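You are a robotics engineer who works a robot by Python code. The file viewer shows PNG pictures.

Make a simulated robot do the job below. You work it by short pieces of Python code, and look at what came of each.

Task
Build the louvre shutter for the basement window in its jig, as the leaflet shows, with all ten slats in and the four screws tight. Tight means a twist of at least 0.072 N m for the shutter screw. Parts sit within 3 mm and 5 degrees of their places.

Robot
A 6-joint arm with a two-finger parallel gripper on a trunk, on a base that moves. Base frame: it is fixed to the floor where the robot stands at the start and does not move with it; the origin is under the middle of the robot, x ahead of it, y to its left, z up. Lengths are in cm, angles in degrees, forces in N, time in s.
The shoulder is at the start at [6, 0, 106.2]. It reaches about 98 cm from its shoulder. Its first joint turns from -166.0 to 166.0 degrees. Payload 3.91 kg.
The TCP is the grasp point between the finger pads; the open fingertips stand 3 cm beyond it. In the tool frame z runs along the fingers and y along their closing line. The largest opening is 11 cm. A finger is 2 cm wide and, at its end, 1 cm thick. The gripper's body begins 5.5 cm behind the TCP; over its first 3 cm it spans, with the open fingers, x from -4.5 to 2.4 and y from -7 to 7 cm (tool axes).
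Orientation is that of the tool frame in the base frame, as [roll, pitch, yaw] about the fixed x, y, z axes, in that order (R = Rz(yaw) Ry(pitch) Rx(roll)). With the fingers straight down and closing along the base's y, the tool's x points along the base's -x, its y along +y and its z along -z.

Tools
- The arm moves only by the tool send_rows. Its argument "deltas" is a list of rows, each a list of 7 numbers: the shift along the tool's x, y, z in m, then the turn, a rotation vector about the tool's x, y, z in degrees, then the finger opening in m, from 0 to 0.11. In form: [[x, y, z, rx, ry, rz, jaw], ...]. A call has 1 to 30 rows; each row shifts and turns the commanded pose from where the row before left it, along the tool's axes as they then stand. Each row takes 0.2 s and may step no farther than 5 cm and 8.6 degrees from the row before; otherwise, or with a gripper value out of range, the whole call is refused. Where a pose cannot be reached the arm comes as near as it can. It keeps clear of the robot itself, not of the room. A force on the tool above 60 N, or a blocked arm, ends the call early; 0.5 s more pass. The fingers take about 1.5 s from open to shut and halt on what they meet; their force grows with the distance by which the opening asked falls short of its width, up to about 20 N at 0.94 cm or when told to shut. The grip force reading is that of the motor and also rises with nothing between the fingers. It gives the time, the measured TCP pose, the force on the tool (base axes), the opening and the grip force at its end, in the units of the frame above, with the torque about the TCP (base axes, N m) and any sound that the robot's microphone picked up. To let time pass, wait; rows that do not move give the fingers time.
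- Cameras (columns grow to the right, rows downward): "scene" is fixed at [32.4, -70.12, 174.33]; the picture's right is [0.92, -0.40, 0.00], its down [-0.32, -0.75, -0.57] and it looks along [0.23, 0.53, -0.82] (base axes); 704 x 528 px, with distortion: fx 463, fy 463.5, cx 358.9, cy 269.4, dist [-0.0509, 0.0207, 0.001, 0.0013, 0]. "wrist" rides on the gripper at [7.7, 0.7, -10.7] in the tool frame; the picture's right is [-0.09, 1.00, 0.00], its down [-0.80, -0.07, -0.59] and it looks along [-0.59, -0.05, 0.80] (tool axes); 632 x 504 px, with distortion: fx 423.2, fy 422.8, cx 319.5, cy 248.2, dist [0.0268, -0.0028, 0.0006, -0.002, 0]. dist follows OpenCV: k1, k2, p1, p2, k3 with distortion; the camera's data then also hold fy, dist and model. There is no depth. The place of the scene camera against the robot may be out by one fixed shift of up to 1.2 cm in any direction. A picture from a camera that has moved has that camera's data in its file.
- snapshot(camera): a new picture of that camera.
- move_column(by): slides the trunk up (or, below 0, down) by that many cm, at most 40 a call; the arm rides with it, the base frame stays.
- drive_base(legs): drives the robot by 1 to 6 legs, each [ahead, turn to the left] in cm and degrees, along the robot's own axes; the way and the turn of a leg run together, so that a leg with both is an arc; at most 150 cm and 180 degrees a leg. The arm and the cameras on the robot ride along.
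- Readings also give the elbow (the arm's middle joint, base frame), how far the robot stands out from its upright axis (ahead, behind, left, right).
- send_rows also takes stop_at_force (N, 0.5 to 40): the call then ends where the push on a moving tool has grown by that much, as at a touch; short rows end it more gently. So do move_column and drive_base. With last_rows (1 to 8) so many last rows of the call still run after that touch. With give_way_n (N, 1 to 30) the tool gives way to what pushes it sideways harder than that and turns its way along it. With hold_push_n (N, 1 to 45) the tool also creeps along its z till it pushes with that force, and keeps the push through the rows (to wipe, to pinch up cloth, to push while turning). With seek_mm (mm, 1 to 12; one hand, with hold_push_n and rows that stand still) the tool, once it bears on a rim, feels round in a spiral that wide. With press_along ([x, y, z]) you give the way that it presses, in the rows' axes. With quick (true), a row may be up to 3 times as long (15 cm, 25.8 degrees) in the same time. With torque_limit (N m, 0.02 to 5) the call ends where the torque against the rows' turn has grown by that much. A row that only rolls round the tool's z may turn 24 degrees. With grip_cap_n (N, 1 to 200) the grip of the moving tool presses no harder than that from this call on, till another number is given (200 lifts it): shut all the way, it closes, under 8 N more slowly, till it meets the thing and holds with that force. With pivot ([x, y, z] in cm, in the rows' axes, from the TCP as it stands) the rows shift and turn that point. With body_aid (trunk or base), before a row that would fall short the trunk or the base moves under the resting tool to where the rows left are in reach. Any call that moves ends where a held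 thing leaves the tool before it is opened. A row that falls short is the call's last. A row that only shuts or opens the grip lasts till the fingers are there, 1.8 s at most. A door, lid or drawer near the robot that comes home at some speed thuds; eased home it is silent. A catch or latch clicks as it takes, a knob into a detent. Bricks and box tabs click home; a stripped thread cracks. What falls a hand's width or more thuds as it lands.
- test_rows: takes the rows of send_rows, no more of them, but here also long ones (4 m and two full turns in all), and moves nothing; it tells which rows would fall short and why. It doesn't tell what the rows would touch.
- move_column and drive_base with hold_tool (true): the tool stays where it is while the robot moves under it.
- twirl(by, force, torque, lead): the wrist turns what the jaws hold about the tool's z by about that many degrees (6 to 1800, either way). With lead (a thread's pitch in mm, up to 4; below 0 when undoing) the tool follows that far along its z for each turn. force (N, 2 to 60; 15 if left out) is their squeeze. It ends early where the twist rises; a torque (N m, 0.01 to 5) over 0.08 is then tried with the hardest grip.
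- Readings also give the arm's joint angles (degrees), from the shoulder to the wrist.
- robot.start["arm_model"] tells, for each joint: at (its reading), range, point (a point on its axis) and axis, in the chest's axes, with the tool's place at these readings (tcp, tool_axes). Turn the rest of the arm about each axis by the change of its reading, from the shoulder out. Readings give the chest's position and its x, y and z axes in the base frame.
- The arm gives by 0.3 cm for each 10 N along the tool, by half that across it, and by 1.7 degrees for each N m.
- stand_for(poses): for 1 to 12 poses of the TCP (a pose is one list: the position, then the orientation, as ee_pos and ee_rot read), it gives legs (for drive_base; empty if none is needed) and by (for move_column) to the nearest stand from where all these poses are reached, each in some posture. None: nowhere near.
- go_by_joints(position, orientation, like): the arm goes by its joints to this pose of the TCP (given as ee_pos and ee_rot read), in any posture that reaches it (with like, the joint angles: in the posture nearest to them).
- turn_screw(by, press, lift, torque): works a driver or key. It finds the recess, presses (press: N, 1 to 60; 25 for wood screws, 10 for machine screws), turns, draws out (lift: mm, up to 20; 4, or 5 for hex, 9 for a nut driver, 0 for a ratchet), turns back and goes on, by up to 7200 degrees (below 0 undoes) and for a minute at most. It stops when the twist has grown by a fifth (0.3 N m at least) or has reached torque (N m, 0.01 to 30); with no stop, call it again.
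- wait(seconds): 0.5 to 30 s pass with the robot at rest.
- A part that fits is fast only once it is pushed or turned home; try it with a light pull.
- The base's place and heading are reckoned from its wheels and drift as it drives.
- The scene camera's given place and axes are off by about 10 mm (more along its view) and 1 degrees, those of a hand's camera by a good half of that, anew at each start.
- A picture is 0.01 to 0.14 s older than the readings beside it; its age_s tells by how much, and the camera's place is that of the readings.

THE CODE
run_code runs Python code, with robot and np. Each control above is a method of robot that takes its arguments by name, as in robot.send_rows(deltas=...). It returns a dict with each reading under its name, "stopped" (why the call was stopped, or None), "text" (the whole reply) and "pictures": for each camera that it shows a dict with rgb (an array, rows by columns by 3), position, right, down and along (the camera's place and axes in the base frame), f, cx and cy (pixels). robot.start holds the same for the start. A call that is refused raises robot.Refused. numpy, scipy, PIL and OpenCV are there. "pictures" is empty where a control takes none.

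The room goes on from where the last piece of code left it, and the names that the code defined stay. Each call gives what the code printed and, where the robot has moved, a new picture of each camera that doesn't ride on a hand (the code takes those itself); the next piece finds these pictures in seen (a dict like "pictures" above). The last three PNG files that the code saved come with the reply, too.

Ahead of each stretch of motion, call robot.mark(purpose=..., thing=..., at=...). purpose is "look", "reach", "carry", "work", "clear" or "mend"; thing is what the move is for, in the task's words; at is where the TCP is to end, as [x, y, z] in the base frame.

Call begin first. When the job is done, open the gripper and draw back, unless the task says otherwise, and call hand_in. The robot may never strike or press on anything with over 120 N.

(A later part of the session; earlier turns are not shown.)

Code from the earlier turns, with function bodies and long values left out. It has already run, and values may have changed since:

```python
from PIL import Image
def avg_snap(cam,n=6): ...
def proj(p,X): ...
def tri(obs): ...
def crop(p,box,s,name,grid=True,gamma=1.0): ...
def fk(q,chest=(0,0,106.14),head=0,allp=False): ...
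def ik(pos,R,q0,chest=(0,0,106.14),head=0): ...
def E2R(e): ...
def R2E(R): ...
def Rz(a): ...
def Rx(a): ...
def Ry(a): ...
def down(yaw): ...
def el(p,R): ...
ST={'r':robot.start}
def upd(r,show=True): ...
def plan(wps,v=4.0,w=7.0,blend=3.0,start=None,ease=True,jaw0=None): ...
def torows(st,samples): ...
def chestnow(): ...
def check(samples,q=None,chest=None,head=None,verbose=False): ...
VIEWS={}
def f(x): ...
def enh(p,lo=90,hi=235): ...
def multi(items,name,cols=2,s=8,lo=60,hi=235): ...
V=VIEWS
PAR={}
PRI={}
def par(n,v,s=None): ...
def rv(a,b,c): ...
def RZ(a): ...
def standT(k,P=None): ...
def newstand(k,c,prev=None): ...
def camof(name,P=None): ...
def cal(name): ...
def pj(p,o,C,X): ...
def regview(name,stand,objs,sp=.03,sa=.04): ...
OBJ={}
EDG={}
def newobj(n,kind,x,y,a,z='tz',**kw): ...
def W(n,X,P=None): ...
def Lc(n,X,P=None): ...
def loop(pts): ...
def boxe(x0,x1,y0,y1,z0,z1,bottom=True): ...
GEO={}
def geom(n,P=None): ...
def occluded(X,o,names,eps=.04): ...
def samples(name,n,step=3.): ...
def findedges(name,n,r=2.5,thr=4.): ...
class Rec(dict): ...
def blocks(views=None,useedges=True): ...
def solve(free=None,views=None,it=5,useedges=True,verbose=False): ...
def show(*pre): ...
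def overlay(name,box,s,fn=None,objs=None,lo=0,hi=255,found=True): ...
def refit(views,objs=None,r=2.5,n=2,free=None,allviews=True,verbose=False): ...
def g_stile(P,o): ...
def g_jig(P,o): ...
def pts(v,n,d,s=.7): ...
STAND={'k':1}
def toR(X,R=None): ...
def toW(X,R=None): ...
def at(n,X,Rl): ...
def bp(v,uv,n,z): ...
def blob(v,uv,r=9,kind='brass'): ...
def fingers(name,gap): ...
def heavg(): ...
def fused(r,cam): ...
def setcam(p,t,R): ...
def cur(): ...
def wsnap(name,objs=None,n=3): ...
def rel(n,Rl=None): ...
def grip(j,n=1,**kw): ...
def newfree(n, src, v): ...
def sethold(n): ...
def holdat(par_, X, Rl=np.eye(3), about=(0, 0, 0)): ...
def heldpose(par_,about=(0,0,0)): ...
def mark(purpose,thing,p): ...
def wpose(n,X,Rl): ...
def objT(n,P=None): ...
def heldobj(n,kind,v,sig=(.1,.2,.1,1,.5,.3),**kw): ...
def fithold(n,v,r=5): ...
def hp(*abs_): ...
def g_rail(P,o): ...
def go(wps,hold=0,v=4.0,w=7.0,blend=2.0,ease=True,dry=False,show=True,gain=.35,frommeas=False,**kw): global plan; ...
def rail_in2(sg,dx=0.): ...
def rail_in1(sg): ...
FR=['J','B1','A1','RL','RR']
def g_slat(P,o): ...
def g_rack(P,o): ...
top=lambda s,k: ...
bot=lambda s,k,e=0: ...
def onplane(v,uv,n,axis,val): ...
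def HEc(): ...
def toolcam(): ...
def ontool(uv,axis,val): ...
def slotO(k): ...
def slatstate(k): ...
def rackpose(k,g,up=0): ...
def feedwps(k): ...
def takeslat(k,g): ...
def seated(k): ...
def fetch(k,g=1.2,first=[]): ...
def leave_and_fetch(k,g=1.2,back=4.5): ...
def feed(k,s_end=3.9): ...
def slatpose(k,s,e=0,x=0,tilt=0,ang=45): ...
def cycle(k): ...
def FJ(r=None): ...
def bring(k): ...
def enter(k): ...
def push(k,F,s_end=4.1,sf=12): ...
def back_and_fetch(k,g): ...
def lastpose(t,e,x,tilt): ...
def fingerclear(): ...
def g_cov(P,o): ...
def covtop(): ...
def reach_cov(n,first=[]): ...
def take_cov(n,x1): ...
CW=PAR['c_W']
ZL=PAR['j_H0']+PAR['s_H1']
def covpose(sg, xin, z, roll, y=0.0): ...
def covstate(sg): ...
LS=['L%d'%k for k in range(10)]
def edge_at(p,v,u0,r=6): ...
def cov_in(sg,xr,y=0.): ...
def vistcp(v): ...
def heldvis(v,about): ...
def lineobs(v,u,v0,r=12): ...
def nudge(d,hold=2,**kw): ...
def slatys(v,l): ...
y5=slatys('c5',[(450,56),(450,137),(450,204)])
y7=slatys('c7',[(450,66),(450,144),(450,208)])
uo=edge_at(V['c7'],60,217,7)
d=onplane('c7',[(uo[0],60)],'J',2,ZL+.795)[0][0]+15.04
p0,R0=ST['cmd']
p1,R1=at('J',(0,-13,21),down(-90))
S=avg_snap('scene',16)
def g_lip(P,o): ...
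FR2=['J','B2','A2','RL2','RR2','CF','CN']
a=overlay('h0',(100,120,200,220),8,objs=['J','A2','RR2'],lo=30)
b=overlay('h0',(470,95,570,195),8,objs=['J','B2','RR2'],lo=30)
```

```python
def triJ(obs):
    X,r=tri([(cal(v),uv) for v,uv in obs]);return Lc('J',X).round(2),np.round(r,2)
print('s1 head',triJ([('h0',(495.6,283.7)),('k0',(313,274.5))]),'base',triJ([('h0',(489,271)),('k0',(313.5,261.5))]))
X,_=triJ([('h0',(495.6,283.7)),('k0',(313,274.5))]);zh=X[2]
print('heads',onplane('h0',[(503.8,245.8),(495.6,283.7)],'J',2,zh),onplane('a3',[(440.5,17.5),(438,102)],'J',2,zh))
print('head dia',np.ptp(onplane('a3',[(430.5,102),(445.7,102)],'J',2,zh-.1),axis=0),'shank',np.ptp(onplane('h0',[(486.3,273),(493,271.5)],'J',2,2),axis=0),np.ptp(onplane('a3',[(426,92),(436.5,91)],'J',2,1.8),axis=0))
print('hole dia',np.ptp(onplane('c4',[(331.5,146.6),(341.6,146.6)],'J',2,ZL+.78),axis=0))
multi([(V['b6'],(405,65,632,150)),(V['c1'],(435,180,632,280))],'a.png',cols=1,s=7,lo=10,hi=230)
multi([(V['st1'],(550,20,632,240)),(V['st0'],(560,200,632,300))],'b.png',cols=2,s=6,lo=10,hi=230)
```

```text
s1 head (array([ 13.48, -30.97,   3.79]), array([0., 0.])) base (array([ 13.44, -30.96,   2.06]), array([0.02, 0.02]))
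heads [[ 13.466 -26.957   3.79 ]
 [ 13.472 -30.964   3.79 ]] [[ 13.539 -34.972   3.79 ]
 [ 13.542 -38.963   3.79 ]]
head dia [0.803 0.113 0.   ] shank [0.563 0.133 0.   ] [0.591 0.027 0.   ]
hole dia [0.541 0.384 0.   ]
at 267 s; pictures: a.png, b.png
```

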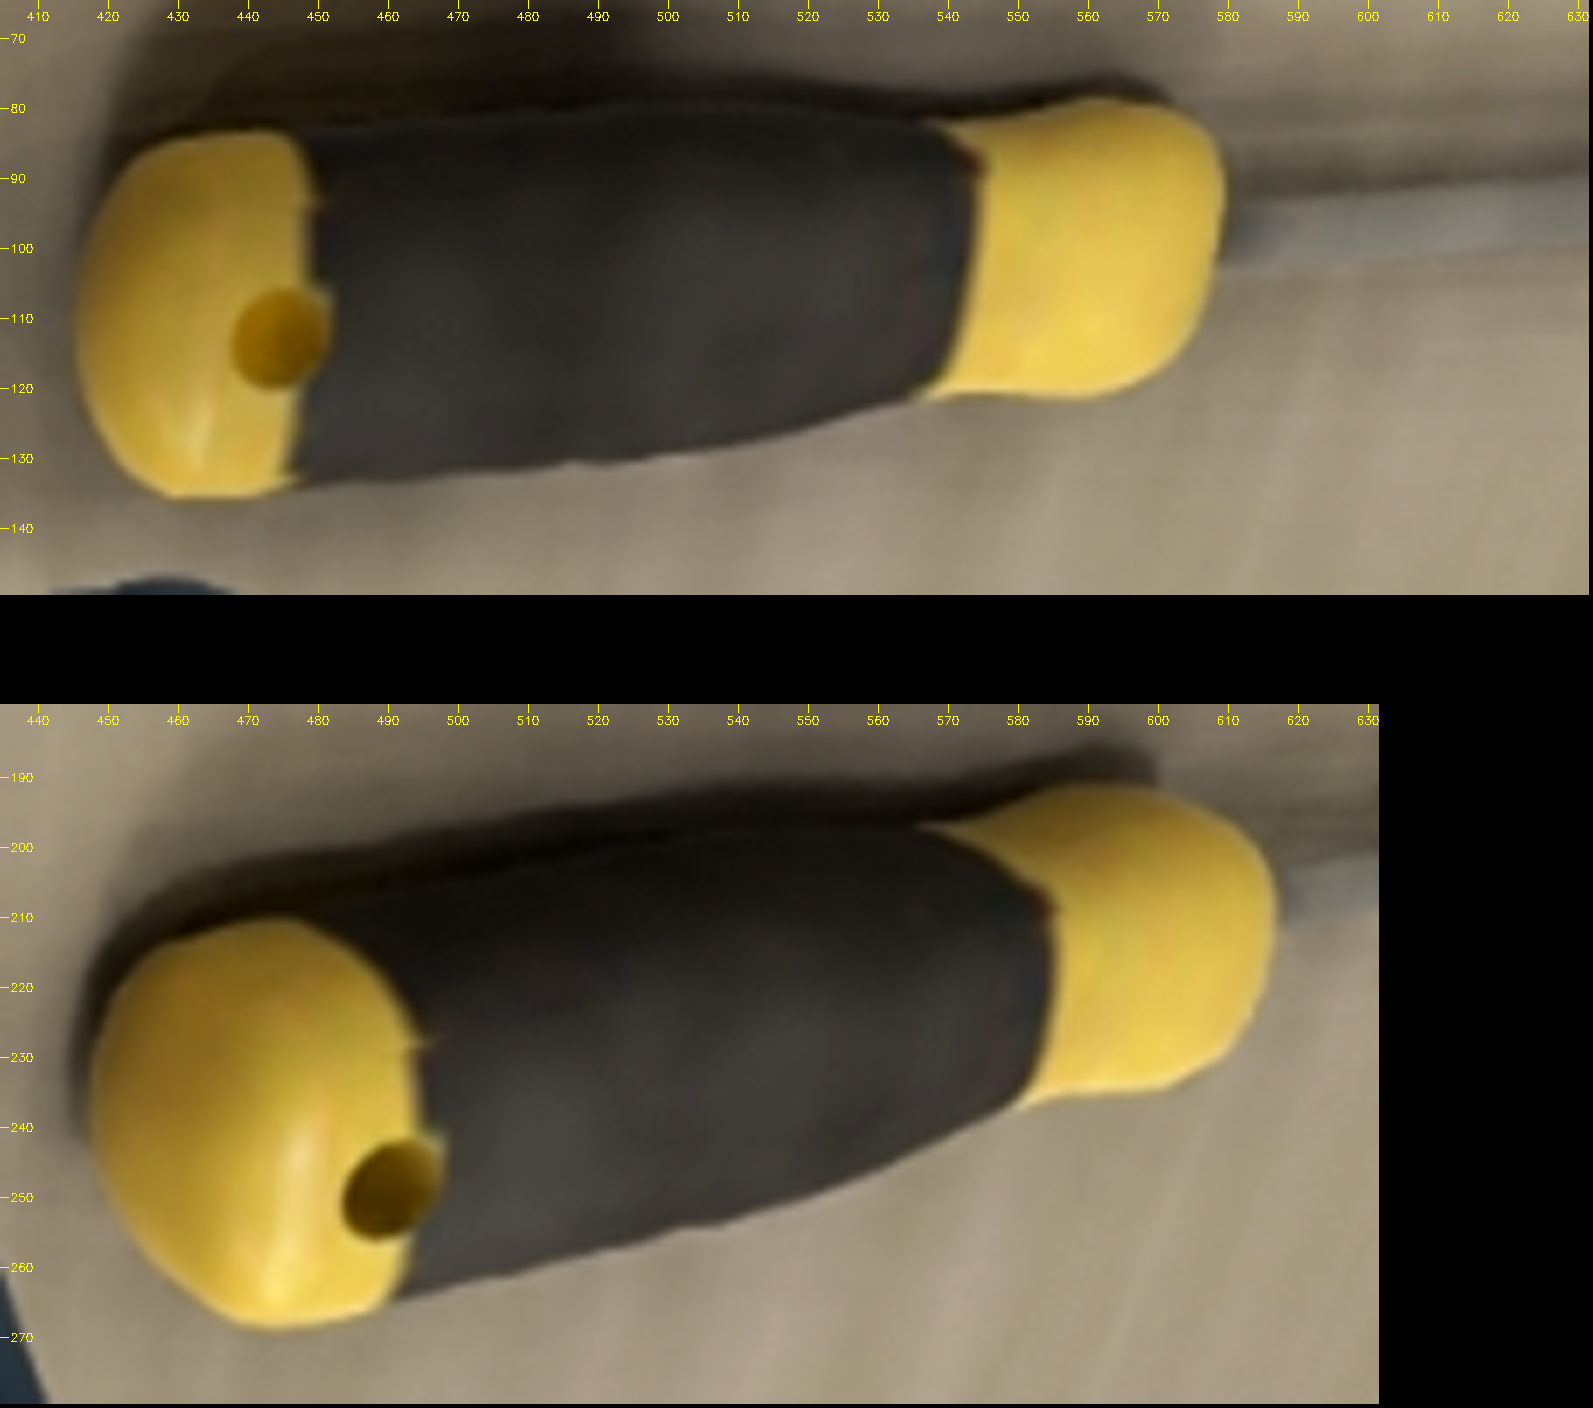

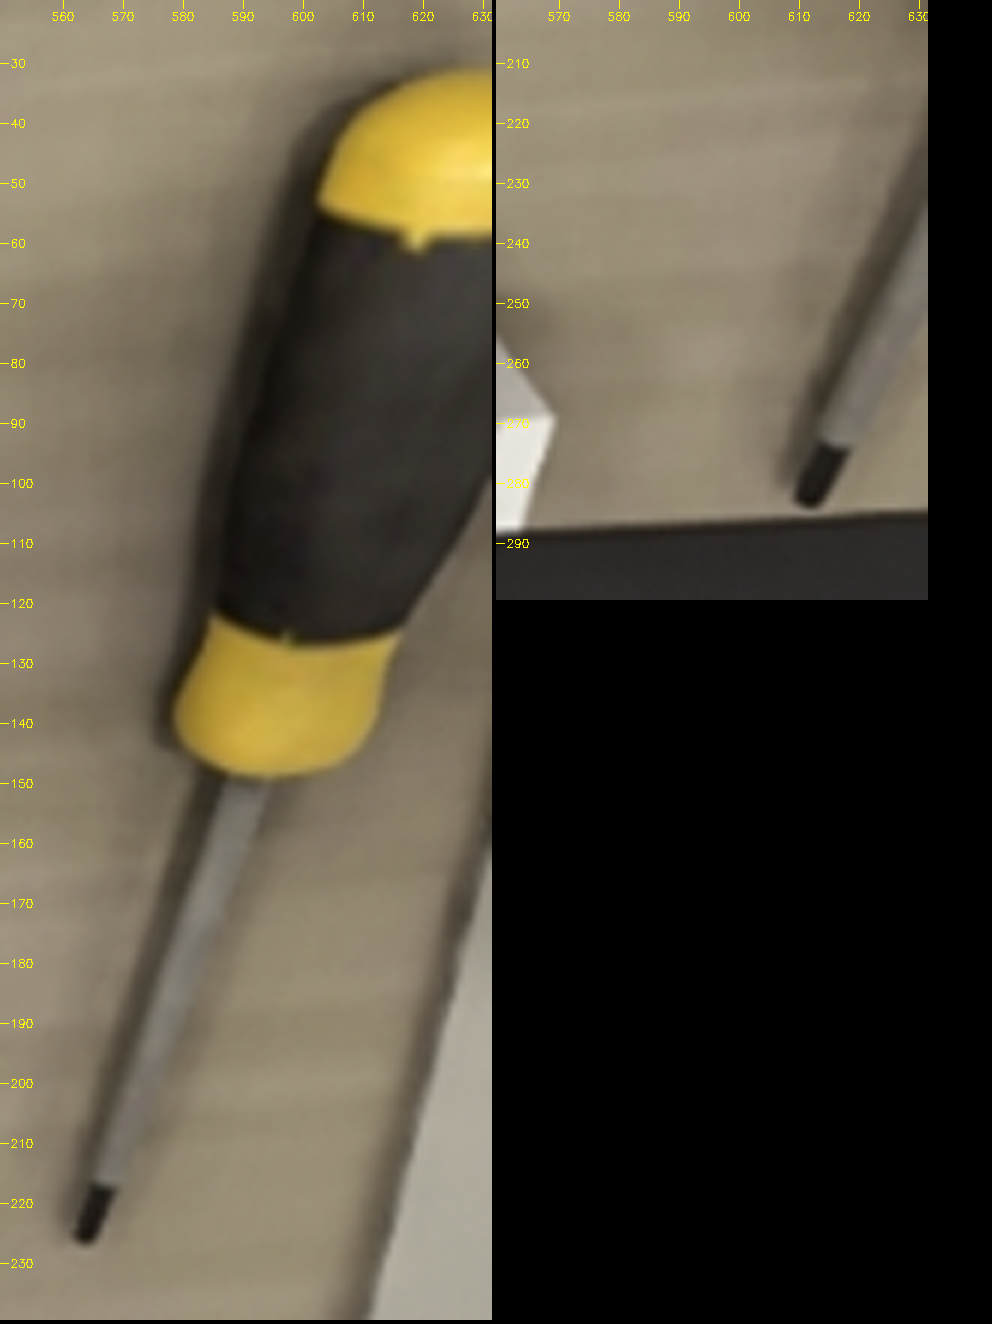

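```python
import inspect
r=robot.snapshot(camera='scene')
from PIL import Image
im=r['pictures']['scene']['rgb']
Image.fromarray(im).resize((1408,1056),Image.LANCZOS).save('/tmp/s.png')
print(r['text'])
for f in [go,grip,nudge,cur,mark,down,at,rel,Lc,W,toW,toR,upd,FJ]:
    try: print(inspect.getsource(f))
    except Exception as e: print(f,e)
print(list(V.keys()))
```

```text
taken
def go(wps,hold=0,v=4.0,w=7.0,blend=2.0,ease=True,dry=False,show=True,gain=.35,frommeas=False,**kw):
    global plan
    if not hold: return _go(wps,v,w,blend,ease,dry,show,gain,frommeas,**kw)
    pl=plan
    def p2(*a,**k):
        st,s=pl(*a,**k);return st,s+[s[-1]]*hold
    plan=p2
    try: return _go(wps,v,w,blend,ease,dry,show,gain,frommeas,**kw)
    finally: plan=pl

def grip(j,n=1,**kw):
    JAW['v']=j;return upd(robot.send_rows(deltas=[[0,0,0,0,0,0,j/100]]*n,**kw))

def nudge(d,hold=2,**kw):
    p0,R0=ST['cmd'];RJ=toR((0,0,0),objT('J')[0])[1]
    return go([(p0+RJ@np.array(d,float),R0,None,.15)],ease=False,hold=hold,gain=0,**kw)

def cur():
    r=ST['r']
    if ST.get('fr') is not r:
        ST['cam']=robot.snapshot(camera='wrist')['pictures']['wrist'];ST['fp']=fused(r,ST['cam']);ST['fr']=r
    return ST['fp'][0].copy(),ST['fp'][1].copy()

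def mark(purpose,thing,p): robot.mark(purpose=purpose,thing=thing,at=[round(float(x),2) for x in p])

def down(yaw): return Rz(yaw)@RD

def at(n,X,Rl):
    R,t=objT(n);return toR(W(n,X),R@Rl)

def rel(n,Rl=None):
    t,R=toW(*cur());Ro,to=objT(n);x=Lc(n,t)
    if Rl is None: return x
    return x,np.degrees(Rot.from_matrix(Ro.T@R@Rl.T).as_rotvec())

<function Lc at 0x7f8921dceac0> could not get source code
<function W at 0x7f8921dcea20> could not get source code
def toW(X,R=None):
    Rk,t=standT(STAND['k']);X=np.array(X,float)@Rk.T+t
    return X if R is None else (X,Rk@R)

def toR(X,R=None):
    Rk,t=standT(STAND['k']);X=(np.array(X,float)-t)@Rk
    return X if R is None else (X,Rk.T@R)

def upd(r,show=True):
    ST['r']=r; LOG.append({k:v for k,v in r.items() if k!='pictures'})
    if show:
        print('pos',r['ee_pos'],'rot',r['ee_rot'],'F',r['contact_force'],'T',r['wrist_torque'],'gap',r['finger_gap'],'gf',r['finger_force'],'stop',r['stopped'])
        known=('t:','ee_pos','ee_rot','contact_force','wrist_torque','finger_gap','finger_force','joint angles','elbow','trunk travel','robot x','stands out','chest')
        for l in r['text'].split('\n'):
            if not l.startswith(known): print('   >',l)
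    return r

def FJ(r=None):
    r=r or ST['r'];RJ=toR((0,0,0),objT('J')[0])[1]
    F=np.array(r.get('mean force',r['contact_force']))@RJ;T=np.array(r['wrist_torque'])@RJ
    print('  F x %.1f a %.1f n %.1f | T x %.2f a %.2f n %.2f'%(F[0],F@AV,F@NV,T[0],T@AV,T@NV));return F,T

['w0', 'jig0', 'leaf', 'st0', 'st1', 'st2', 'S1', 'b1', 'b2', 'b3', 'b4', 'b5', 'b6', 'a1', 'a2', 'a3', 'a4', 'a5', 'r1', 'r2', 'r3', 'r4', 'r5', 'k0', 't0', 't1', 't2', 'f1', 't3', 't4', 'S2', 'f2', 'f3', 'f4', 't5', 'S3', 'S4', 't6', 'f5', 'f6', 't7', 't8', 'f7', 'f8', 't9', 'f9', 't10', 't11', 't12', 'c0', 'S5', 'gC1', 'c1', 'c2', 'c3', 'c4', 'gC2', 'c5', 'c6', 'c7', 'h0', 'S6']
at 267 s; pictures: s.png
```

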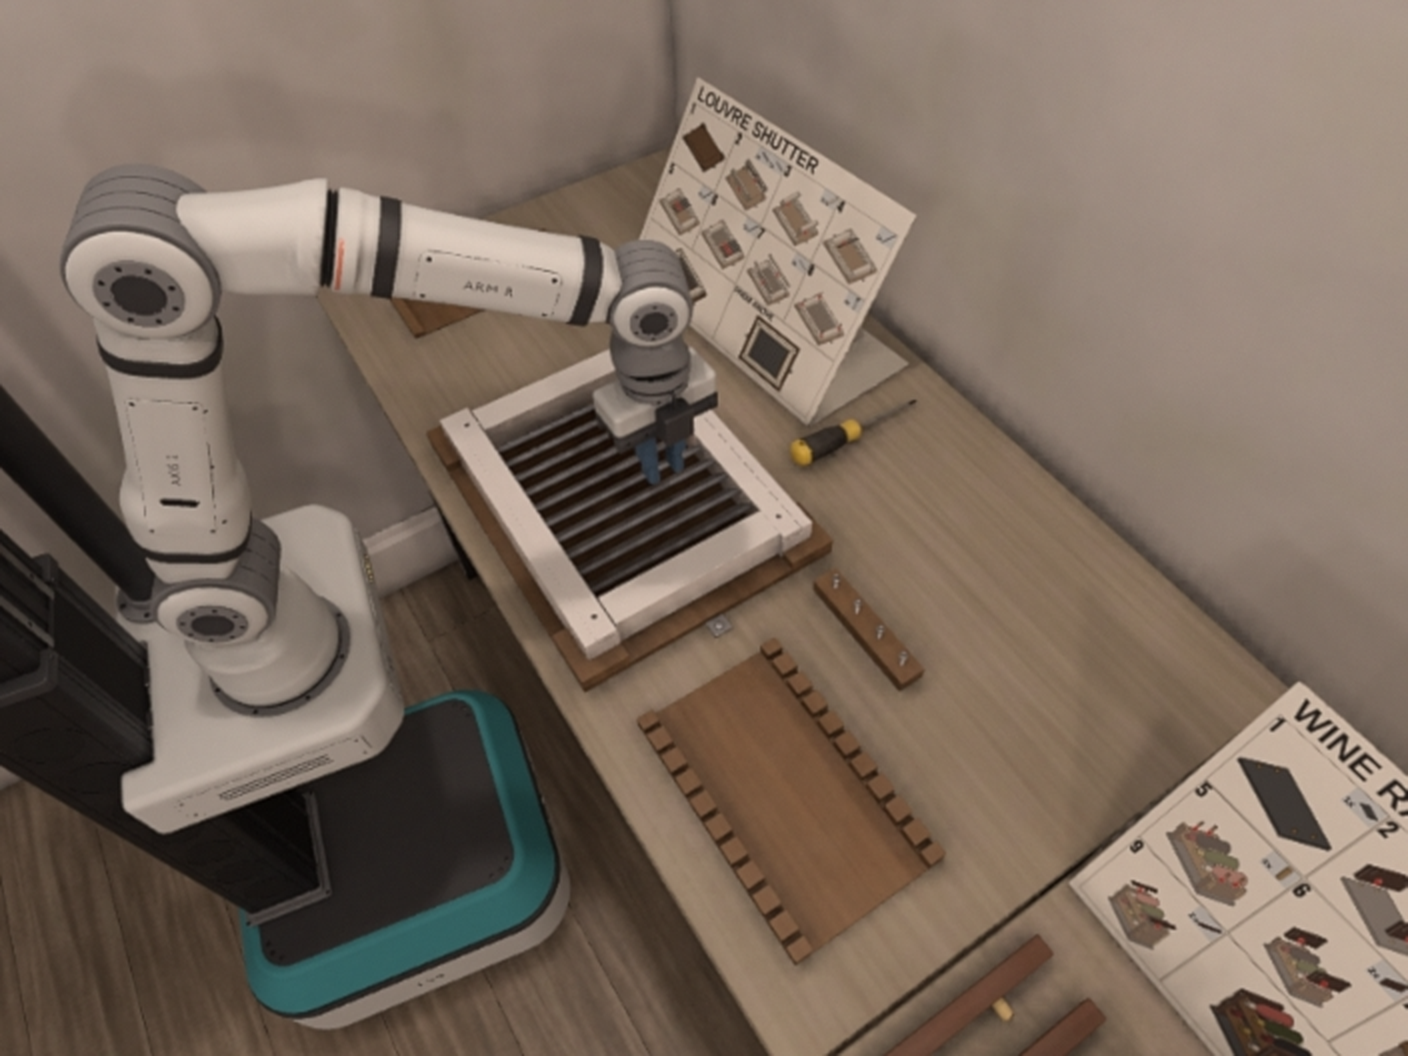

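```python
def seen_in(X,names=None):
    out=[]
    for v in (names or V):
        try:
            c=cal(v);uv=proj(c,W('J',np.array([X],float)))[0]
            h,w=V[v]['rgb'].shape[:2]
            d=(W('J',np.array(X,float))-c['position'])
            if d@c['along']>0 and 0<uv[0]<w and 0<uv[1]<(295 if w==632 else h): out.append((v,uv.round(),round(np.linalg.norm(d),1)))
        except Exception as e: pass
    return out
print('butt',seen_in((21,-9,1.6)))
print('tip',seen_in((41,-9,0.5)))
print('screw',seen_in((13.5,-27,3.8)))
print('screw4',seen_in((13.5,-39,3.8)))
```

```text
butt [('st1', array([622.,  31.]), np.float64(47.8)), ('S1', array([398., 230.]), np.float64(119.6)), ('b6', array([413., 123.]), np.float64(30.8)), ('S2', array([398., 230.]), np.float64(119.6)), ('S3', array([398., 230.]), np.float64(119.6)), ('S4', array([398., 230.]), np.float64(119.6)), ('S5', array([398., 230.]), np.float64(119.6)), ('c1', array([448., 255.]), np.float64(26.6)), ('c2', array([496., 286.]), np.float64(25.1)), ('c3', array([494., 291.]), np.float64(25.0)), ('S6', array([398., 230.]), np.float64(119.6))]
tip [('st0', array([607., 279.]), np.float64(49.4)), ('st1', array([560., 222.]), np.float64(56.2)), ('st2', array([631.,  76.]), np.float64(51.3)), ('S1', array([457., 201.]), np.float64(129.8)), ('S2', array([457., 201.]), np.float64(129.8)), ('S3', array([457., 201.]), np.float64(129.8)), ('S4', array([457., 201.]), np.float64(129.8)), ('S5', array([457., 201.]), np.float64(129.8)), ('S6', array([457., 201.]), np.float64(129.8))]
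screw [('jig0', array([115., 275.]), np.float64(55.0)), ('S1', array([418., 288.]), np.float64(106.7)), ('k0', array([359., 272.]), np.float64(36.8)), ('S2', array([418., 288.]), np.float64(106.7)), ('S3', array([418., 288.]), np.float64(106.7)), ('S4', array([418., 288.]), np.float64(106.7)), ('S5', array([418., 288.]), np.float64(106.7)), ('h0', array([504., 246.]), np.float64(37.0)), ('S6', array([418., 288.]), np.float64(106.7))]
screw4 [('jig0', array([ 15., 282.]), np.float64(61.8)), ('S1', array([452., 327.]), np.float64(102.6)), ('a3', array([437., 103.]), np.float64(24.7)), ('k0', array([222., 280.]), np.float64(38.3)), ('S2', array([452., 327.]), np.float64(102.6)), ('S3', array([452., 327.]), np.float64(102.6)), ('S4', array([452., 327.]), np.float64(102.6)), ('S5', array([452., 327.]), np.float64(102.6)), ('S6', array([452., 327.]), np.float64(102.6))]
at 267 s; pictures: none, as the robot has not moved
```

```python
multi([(V['b6'],(390,50,632,170)),(V['c1'],(390,170,632,290)),(V['st1'],(500,20,632,250)),(V['S6'],(385,185,475,245))],'/tmp/a.png',cols=2,s=3,lo=10,hi=220)
crop(V['S6'],(385,185,475,245),12,'/tmp/b.png')
multi([(V['a3'],(380,50,500,150)),(V['k0'],(200,235,400,300))],'/tmp/c.png',cols=1,s=6,lo=10,hi=240)
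```

```text
at 267 s; pictures: a.png, b.png, c.png
```

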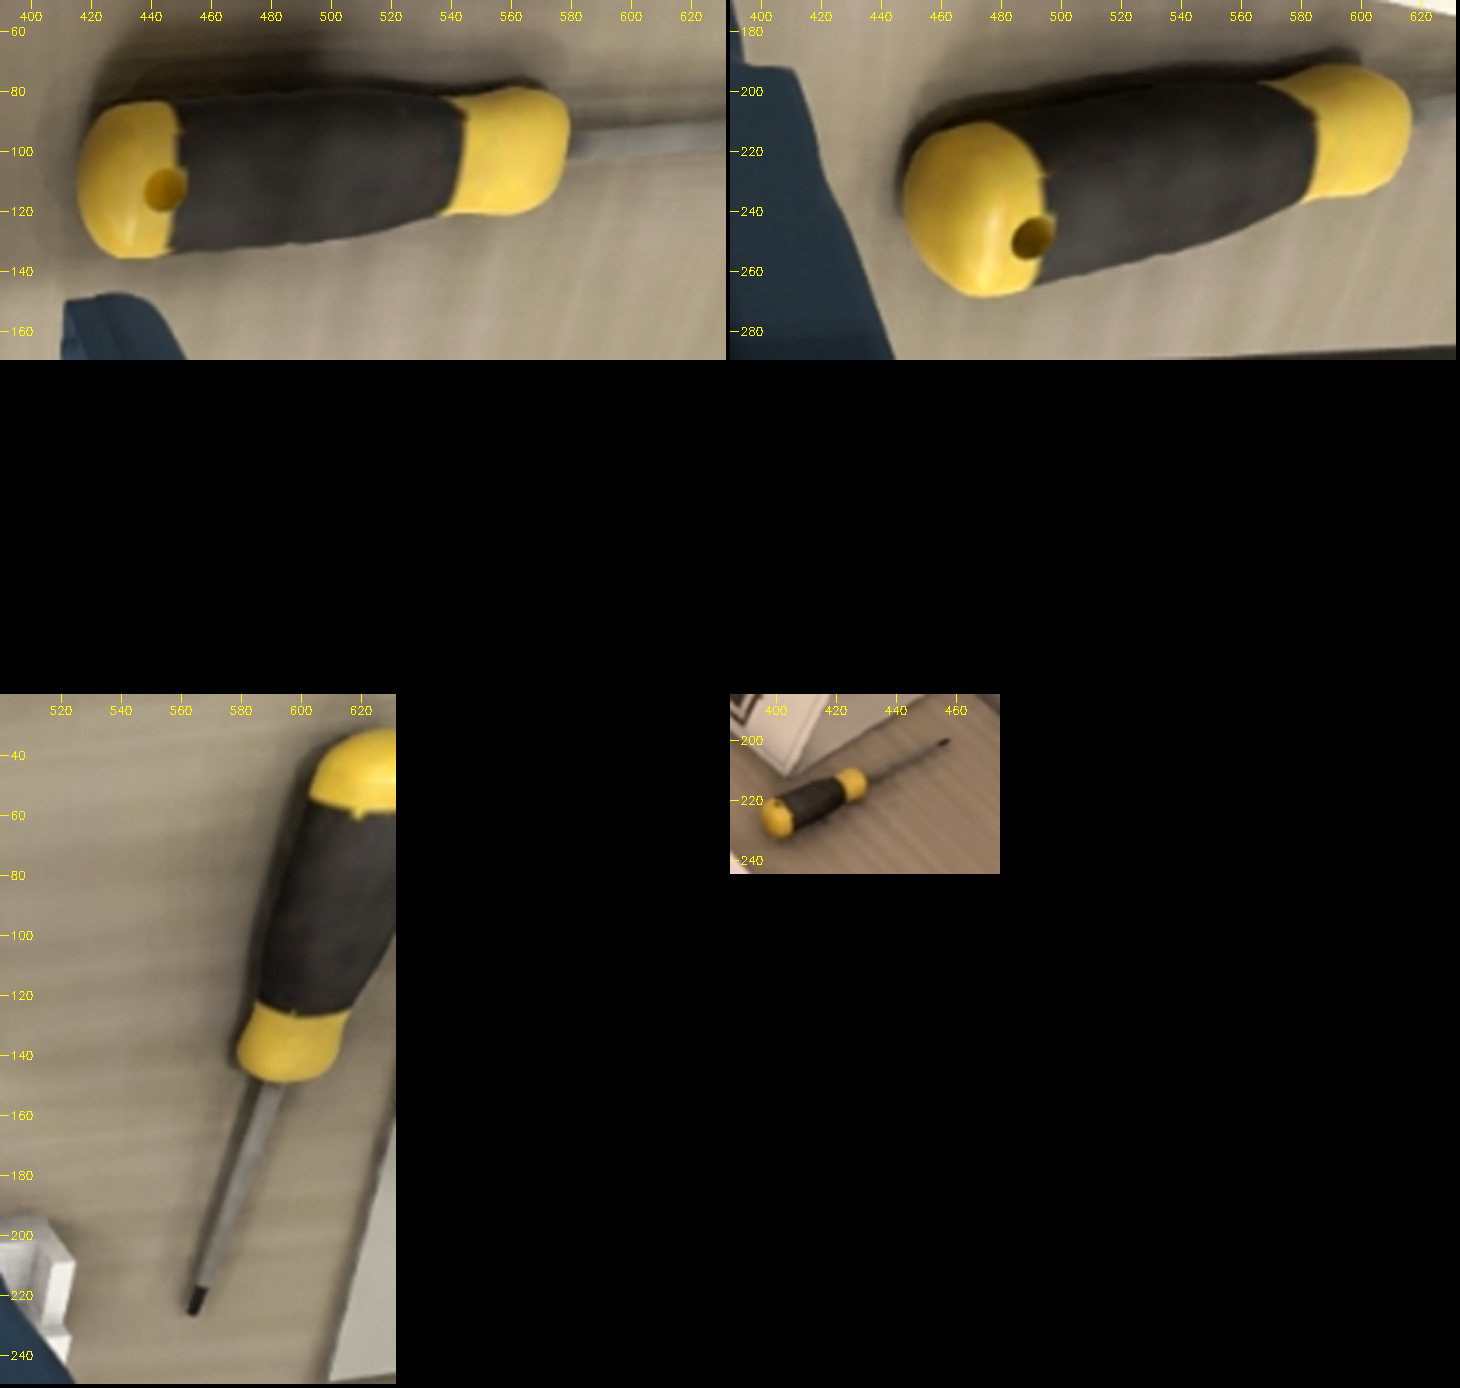

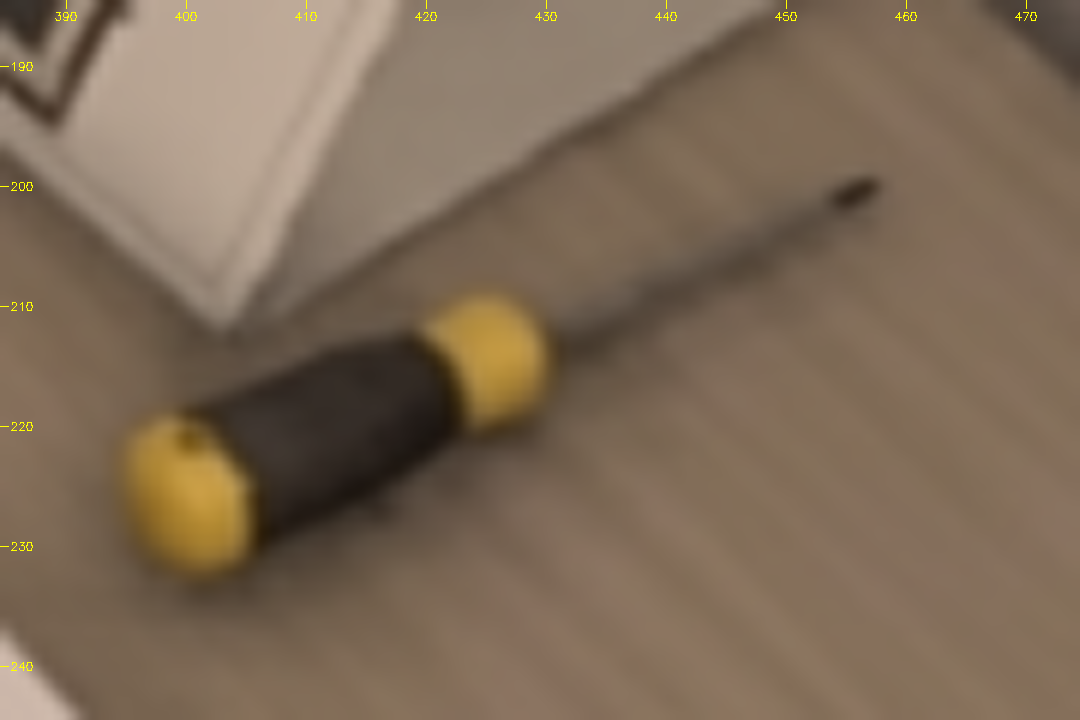

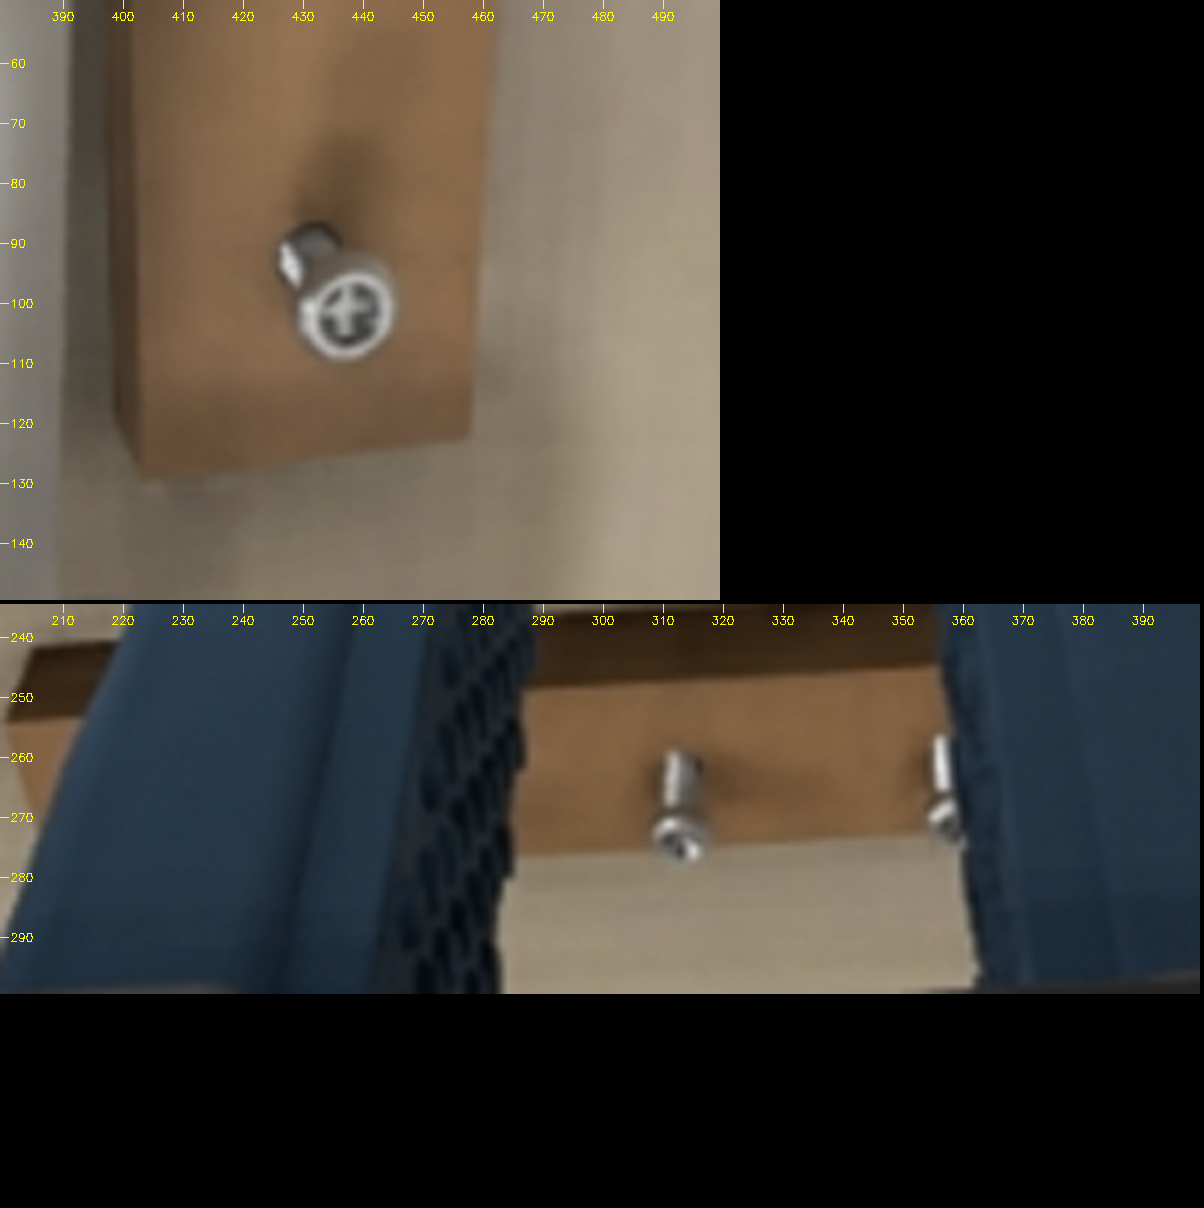

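```python
multi([(V['S1'],(335,295,385,335)),(V['S6'],(335,295,385,335))],'/tmp/a.png',cols=2,s=10,lo=10,hi=220)
crop(V['leaf'],(0,0,632,300),2.4,'/tmp/b.png',grid=False)
p=wsnap('h1');crop(p,(0,0,632,320),2.2,'/tmp/c.png')
print(rel('J',down(-90)))
print(seen_in((1,-23,0.2)))
```

```text
(array([ -0.02 , -12.988,  20.63 ]), array([0.431, 0.043, 0.073]))
[('w0', array([503., 246.]), np.float64(55.7)), ('jig0', array([119., 159.]), np.float64(50.3)), ('S1', array([363., 310.]), np.float64(107.3)), ('b6', array([184., 280.]), np.float64(41.4)), ('a4', array([217.,  76.]), np.float64(27.4)), ('k0', array([405., 111.]), np.float64(34.1)), ('t0', array([483., 261.]), np.float64(21.8)), ('f1', array([547., 256.]), np.float64(22.8)), ('S2', array([363., 310.]), np.float64(107.3)), ('f2', array([605., 255.]), np.float64(24.1)), ('S3', array([363., 310.]), np.float64(107.3)), ('S4', array([363., 310.]), np.float64(107.3)), ('t10', array([ 85., 190.]), np.float64(21.3)), ('t11', array([ 52., 212.]), np.float64(19.8)), ('t12', array([ 92., 172.]), np.float64(22.2)), ('S5', array([363., 310.]), np.float64(107.3)), ('h0', array([344., 191.]), np.float64(35.5)), ('S6', array([363., 310.]), np.float64(107.3))]
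at 267 s; pictures: a.png, b.png, c.png
```

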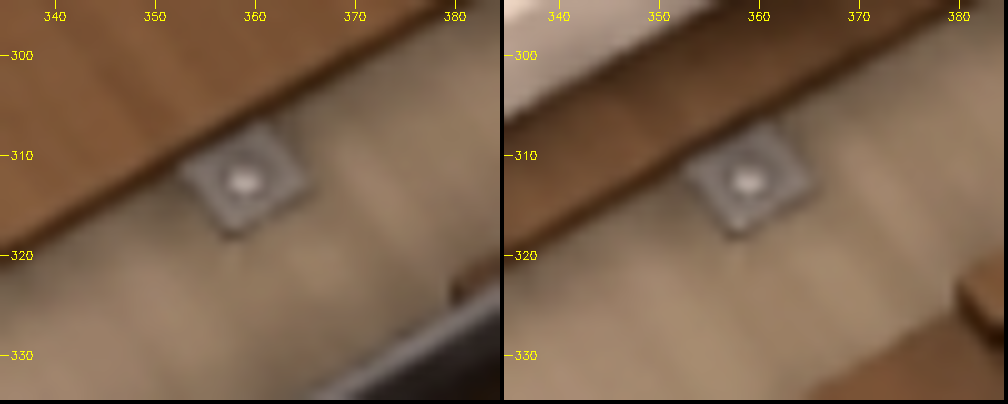

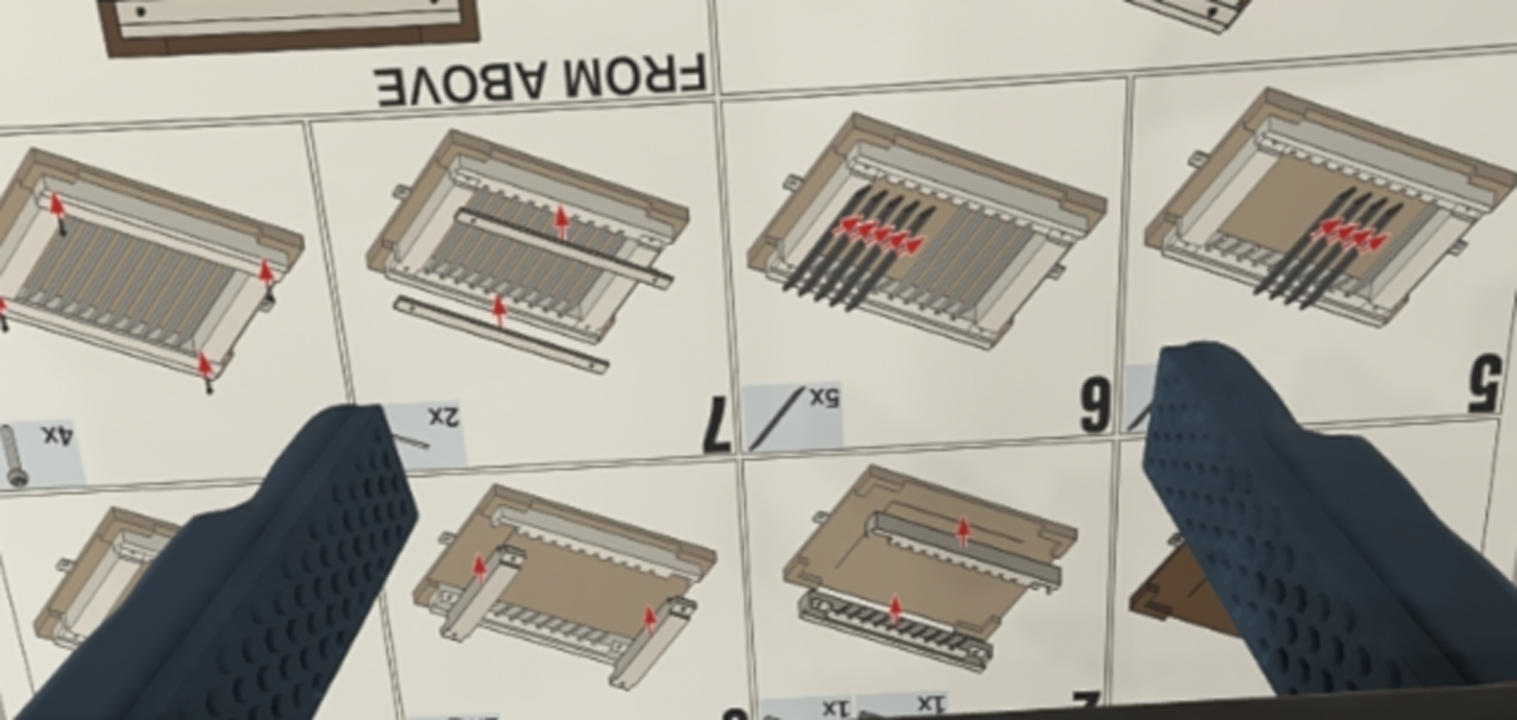

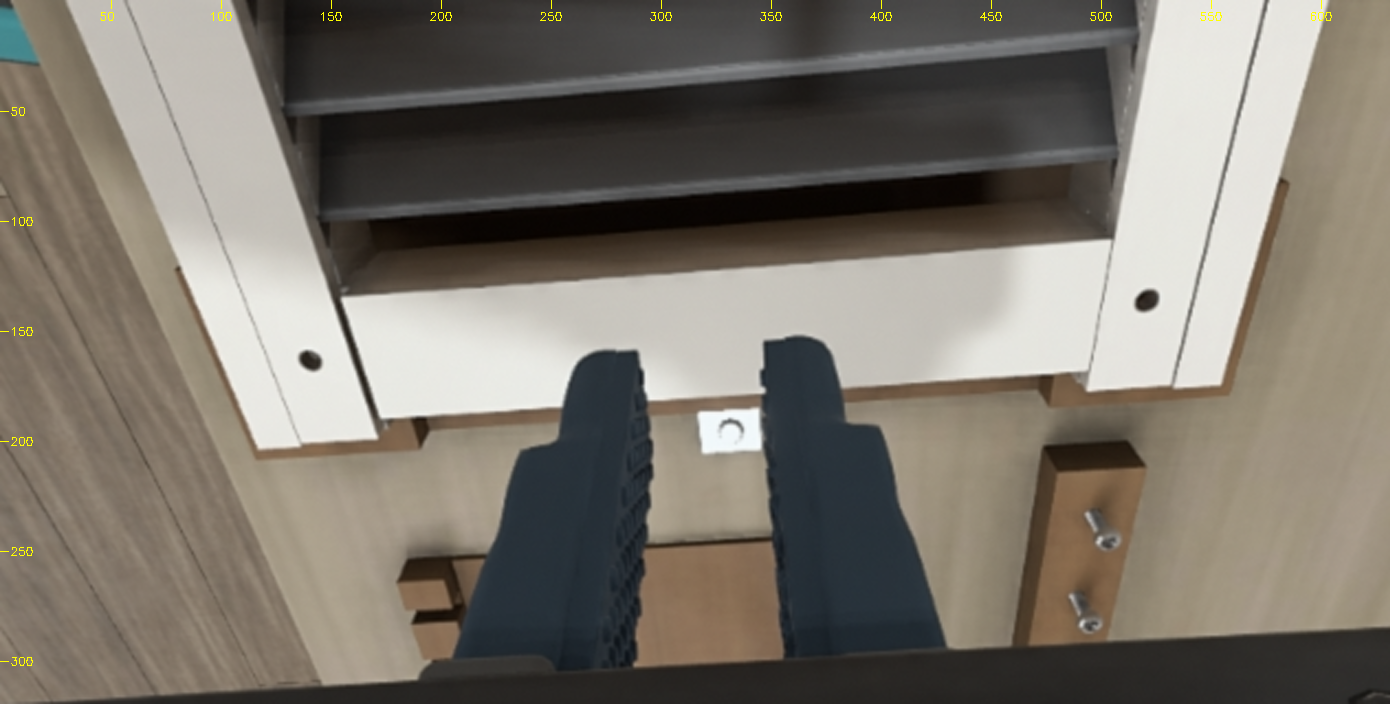

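```python
SC=[(13.47,-26.96),(13.47,-30.96),(13.54,-34.97),(13.54,-38.96)]
D90=down(-90)
p1,R1=at('J',(11.5,-25.2,12.5),D90);p2,R2=at('J',(*SC[0],8.0),D90)
mark('reach','screw 1',at('J',(*SC[0],6.3),D90)[0])
r=go([(p1,R1,1.9),(p2,R2,1.9,2.0)],hold=1)
print(rel('J',D90))
p=wsnap('s1a');crop(p,(0,0,632,320),2.2,'/tmp/a.png');crop(p,(270,110,370,210),10,'/tmp/b.png')
```

```text
t 269.2 pos [ 65.592 -19.873  89.978] err [ 0.152  0.01  -0.015] [-0.26   0.029  0.043] F [0.5, 0.6, -0.3] T [-0.02, 0.02, -0.02] gap 1.8 0.1 
(array([ 13.621, -26.977,   7.985]), array([-0.251,  0.074,  0.043]))
at 269 s; pictures: scene, a.png, b.png
```

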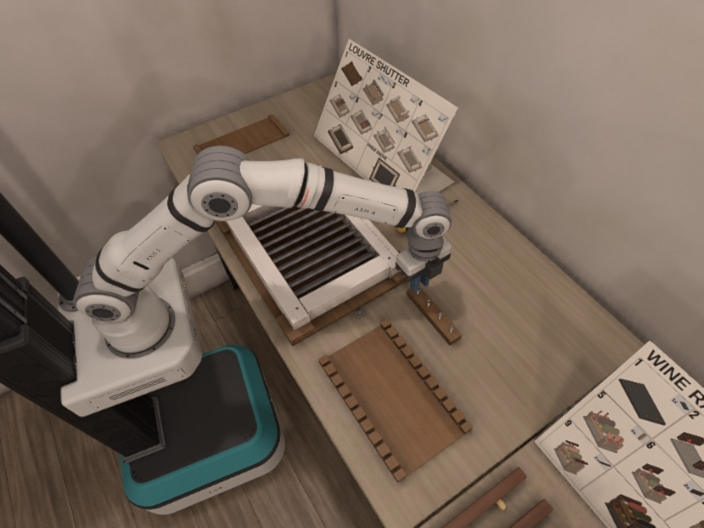

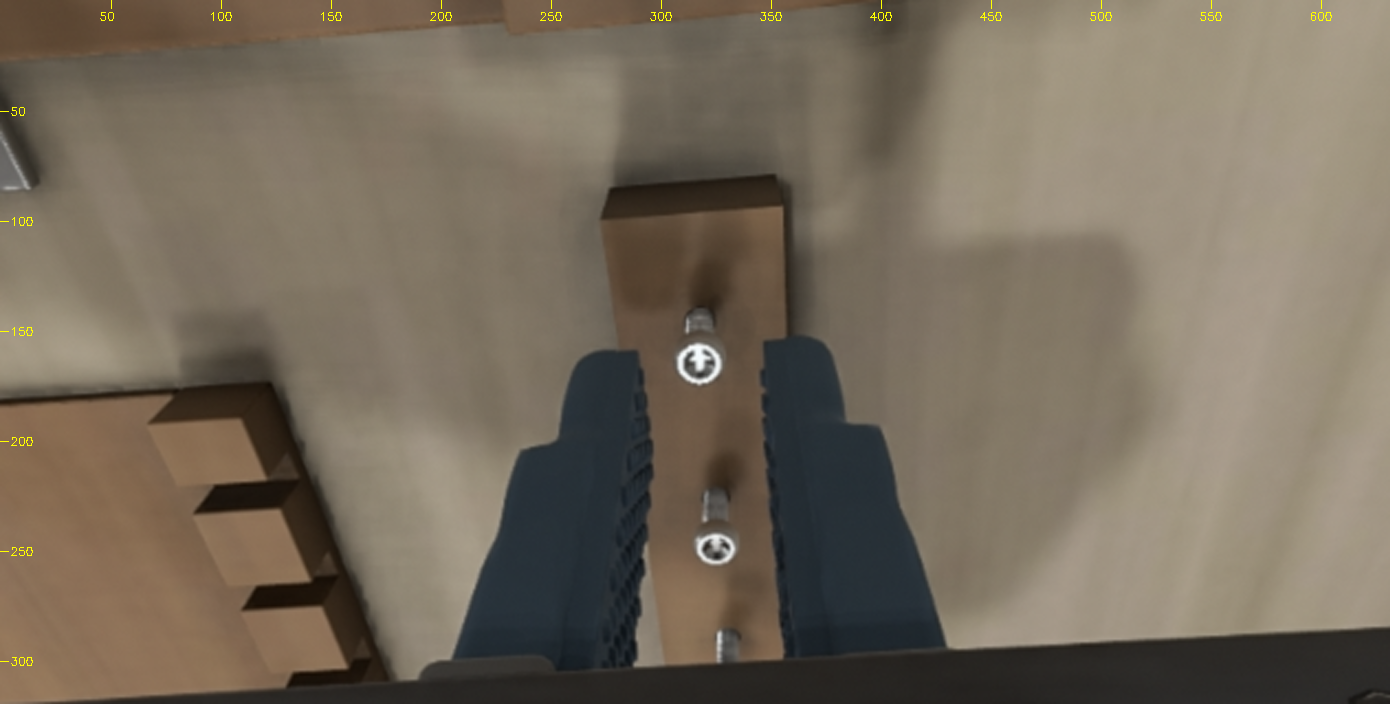

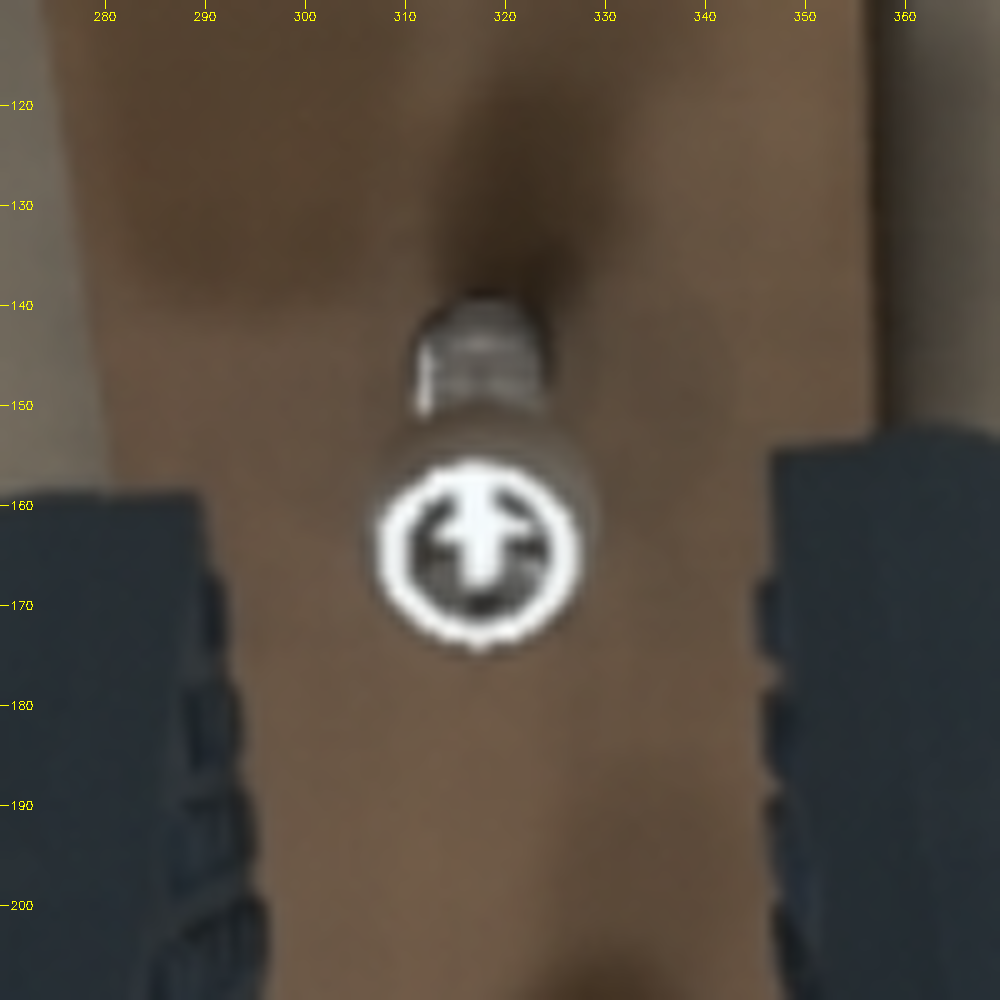

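```python
multi([(V['h1'],(485,225,515,255)),(V['h1'],(480,262,510,292)),(V['s1a'],(310,215,340,262))],'/tmp/a.png',cols=3,s=14,lo=10,hi=255)
for n in ['h1','s1a']:
    p=V[n];regview(n,STAND['k'],FR2+LS if n=='h1' else ['J'],.045,.04)
refit(['h1'],objs=['J','B2','A2'],r=3,n=2,free=['h1'],allviews=False)
print(onplane('s1a',[(317.5,165),(325.3,248.8)],'J',2,3.79))
print(onplane('s1a',[(317.9,144.5)],'J',2,2.0))
print(onplane('s1a',[(306.3,161),(329.2,161),(311.3,147),(324.3,147)],'J',2,3.6))
print(triJ([('s1a',(317.5,165)),('h1',(503,245.3))]),triJ([('s1a',(325.3,248.8)),('h1',(494.8,282.6))]))
print(ontool([(317.5,165)],2,7.985-3.79))
print(ontool([(289.5,158.7),(346.7,154.6)],2,3.0))
```

```text
[[ 13.492 -26.896   3.79 ]
 [ 13.496 -30.895   3.79 ]]
[[ 13.496 -26.837   2.   ]]
[[ 13.07  -26.788   3.6  ]
 [ 13.943 -26.855   3.6  ]
 [ 13.313 -26.238   3.6  ]
 [ 13.798 -26.276   3.6  ]]
(array([ 13.47, -27.  ,   3.63]), array([0.02, 0.02])) (array([ 13.49, -31.05,   3.57]), array([0.01, 0.01]))
[[ 0.1   -0.124  4.195]]
[[ 0.977 -1.01   3.   ]
 [ 0.974  0.969  3.   ]]
at 269 s; pictures: a.png
```

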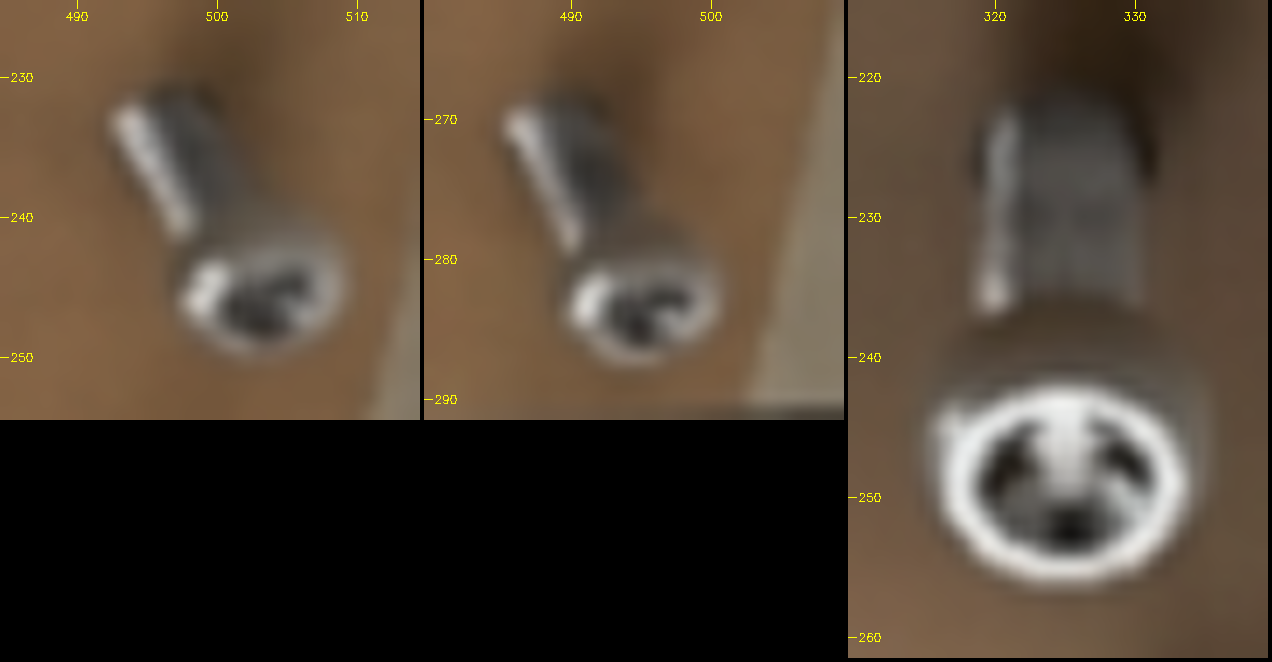

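```python
p2,R2=at('J',(13.50,-26.89,6.27),D90)
r=go([(p2,R2,1.8,.8)],hold=1)
print(rel('J',D90))
p=wsnap('s1b');crop(p,(270,120,370,220),10,'/tmp/b.png')
```

```text
t 270.7 pos [ 65.65  -19.749  88.285] err [0.193 0.06  0.022] [-0.251  0.028  0.055] F [-0.1, 0.6, 0.1] T [-0.03, 0.0, -0.02] gap 1.8 0.0 
(array([ 13.701, -26.865,   6.292]), array([-0.242,  0.072,  0.055]))
at 271 s; pictures: scene, b.png
```

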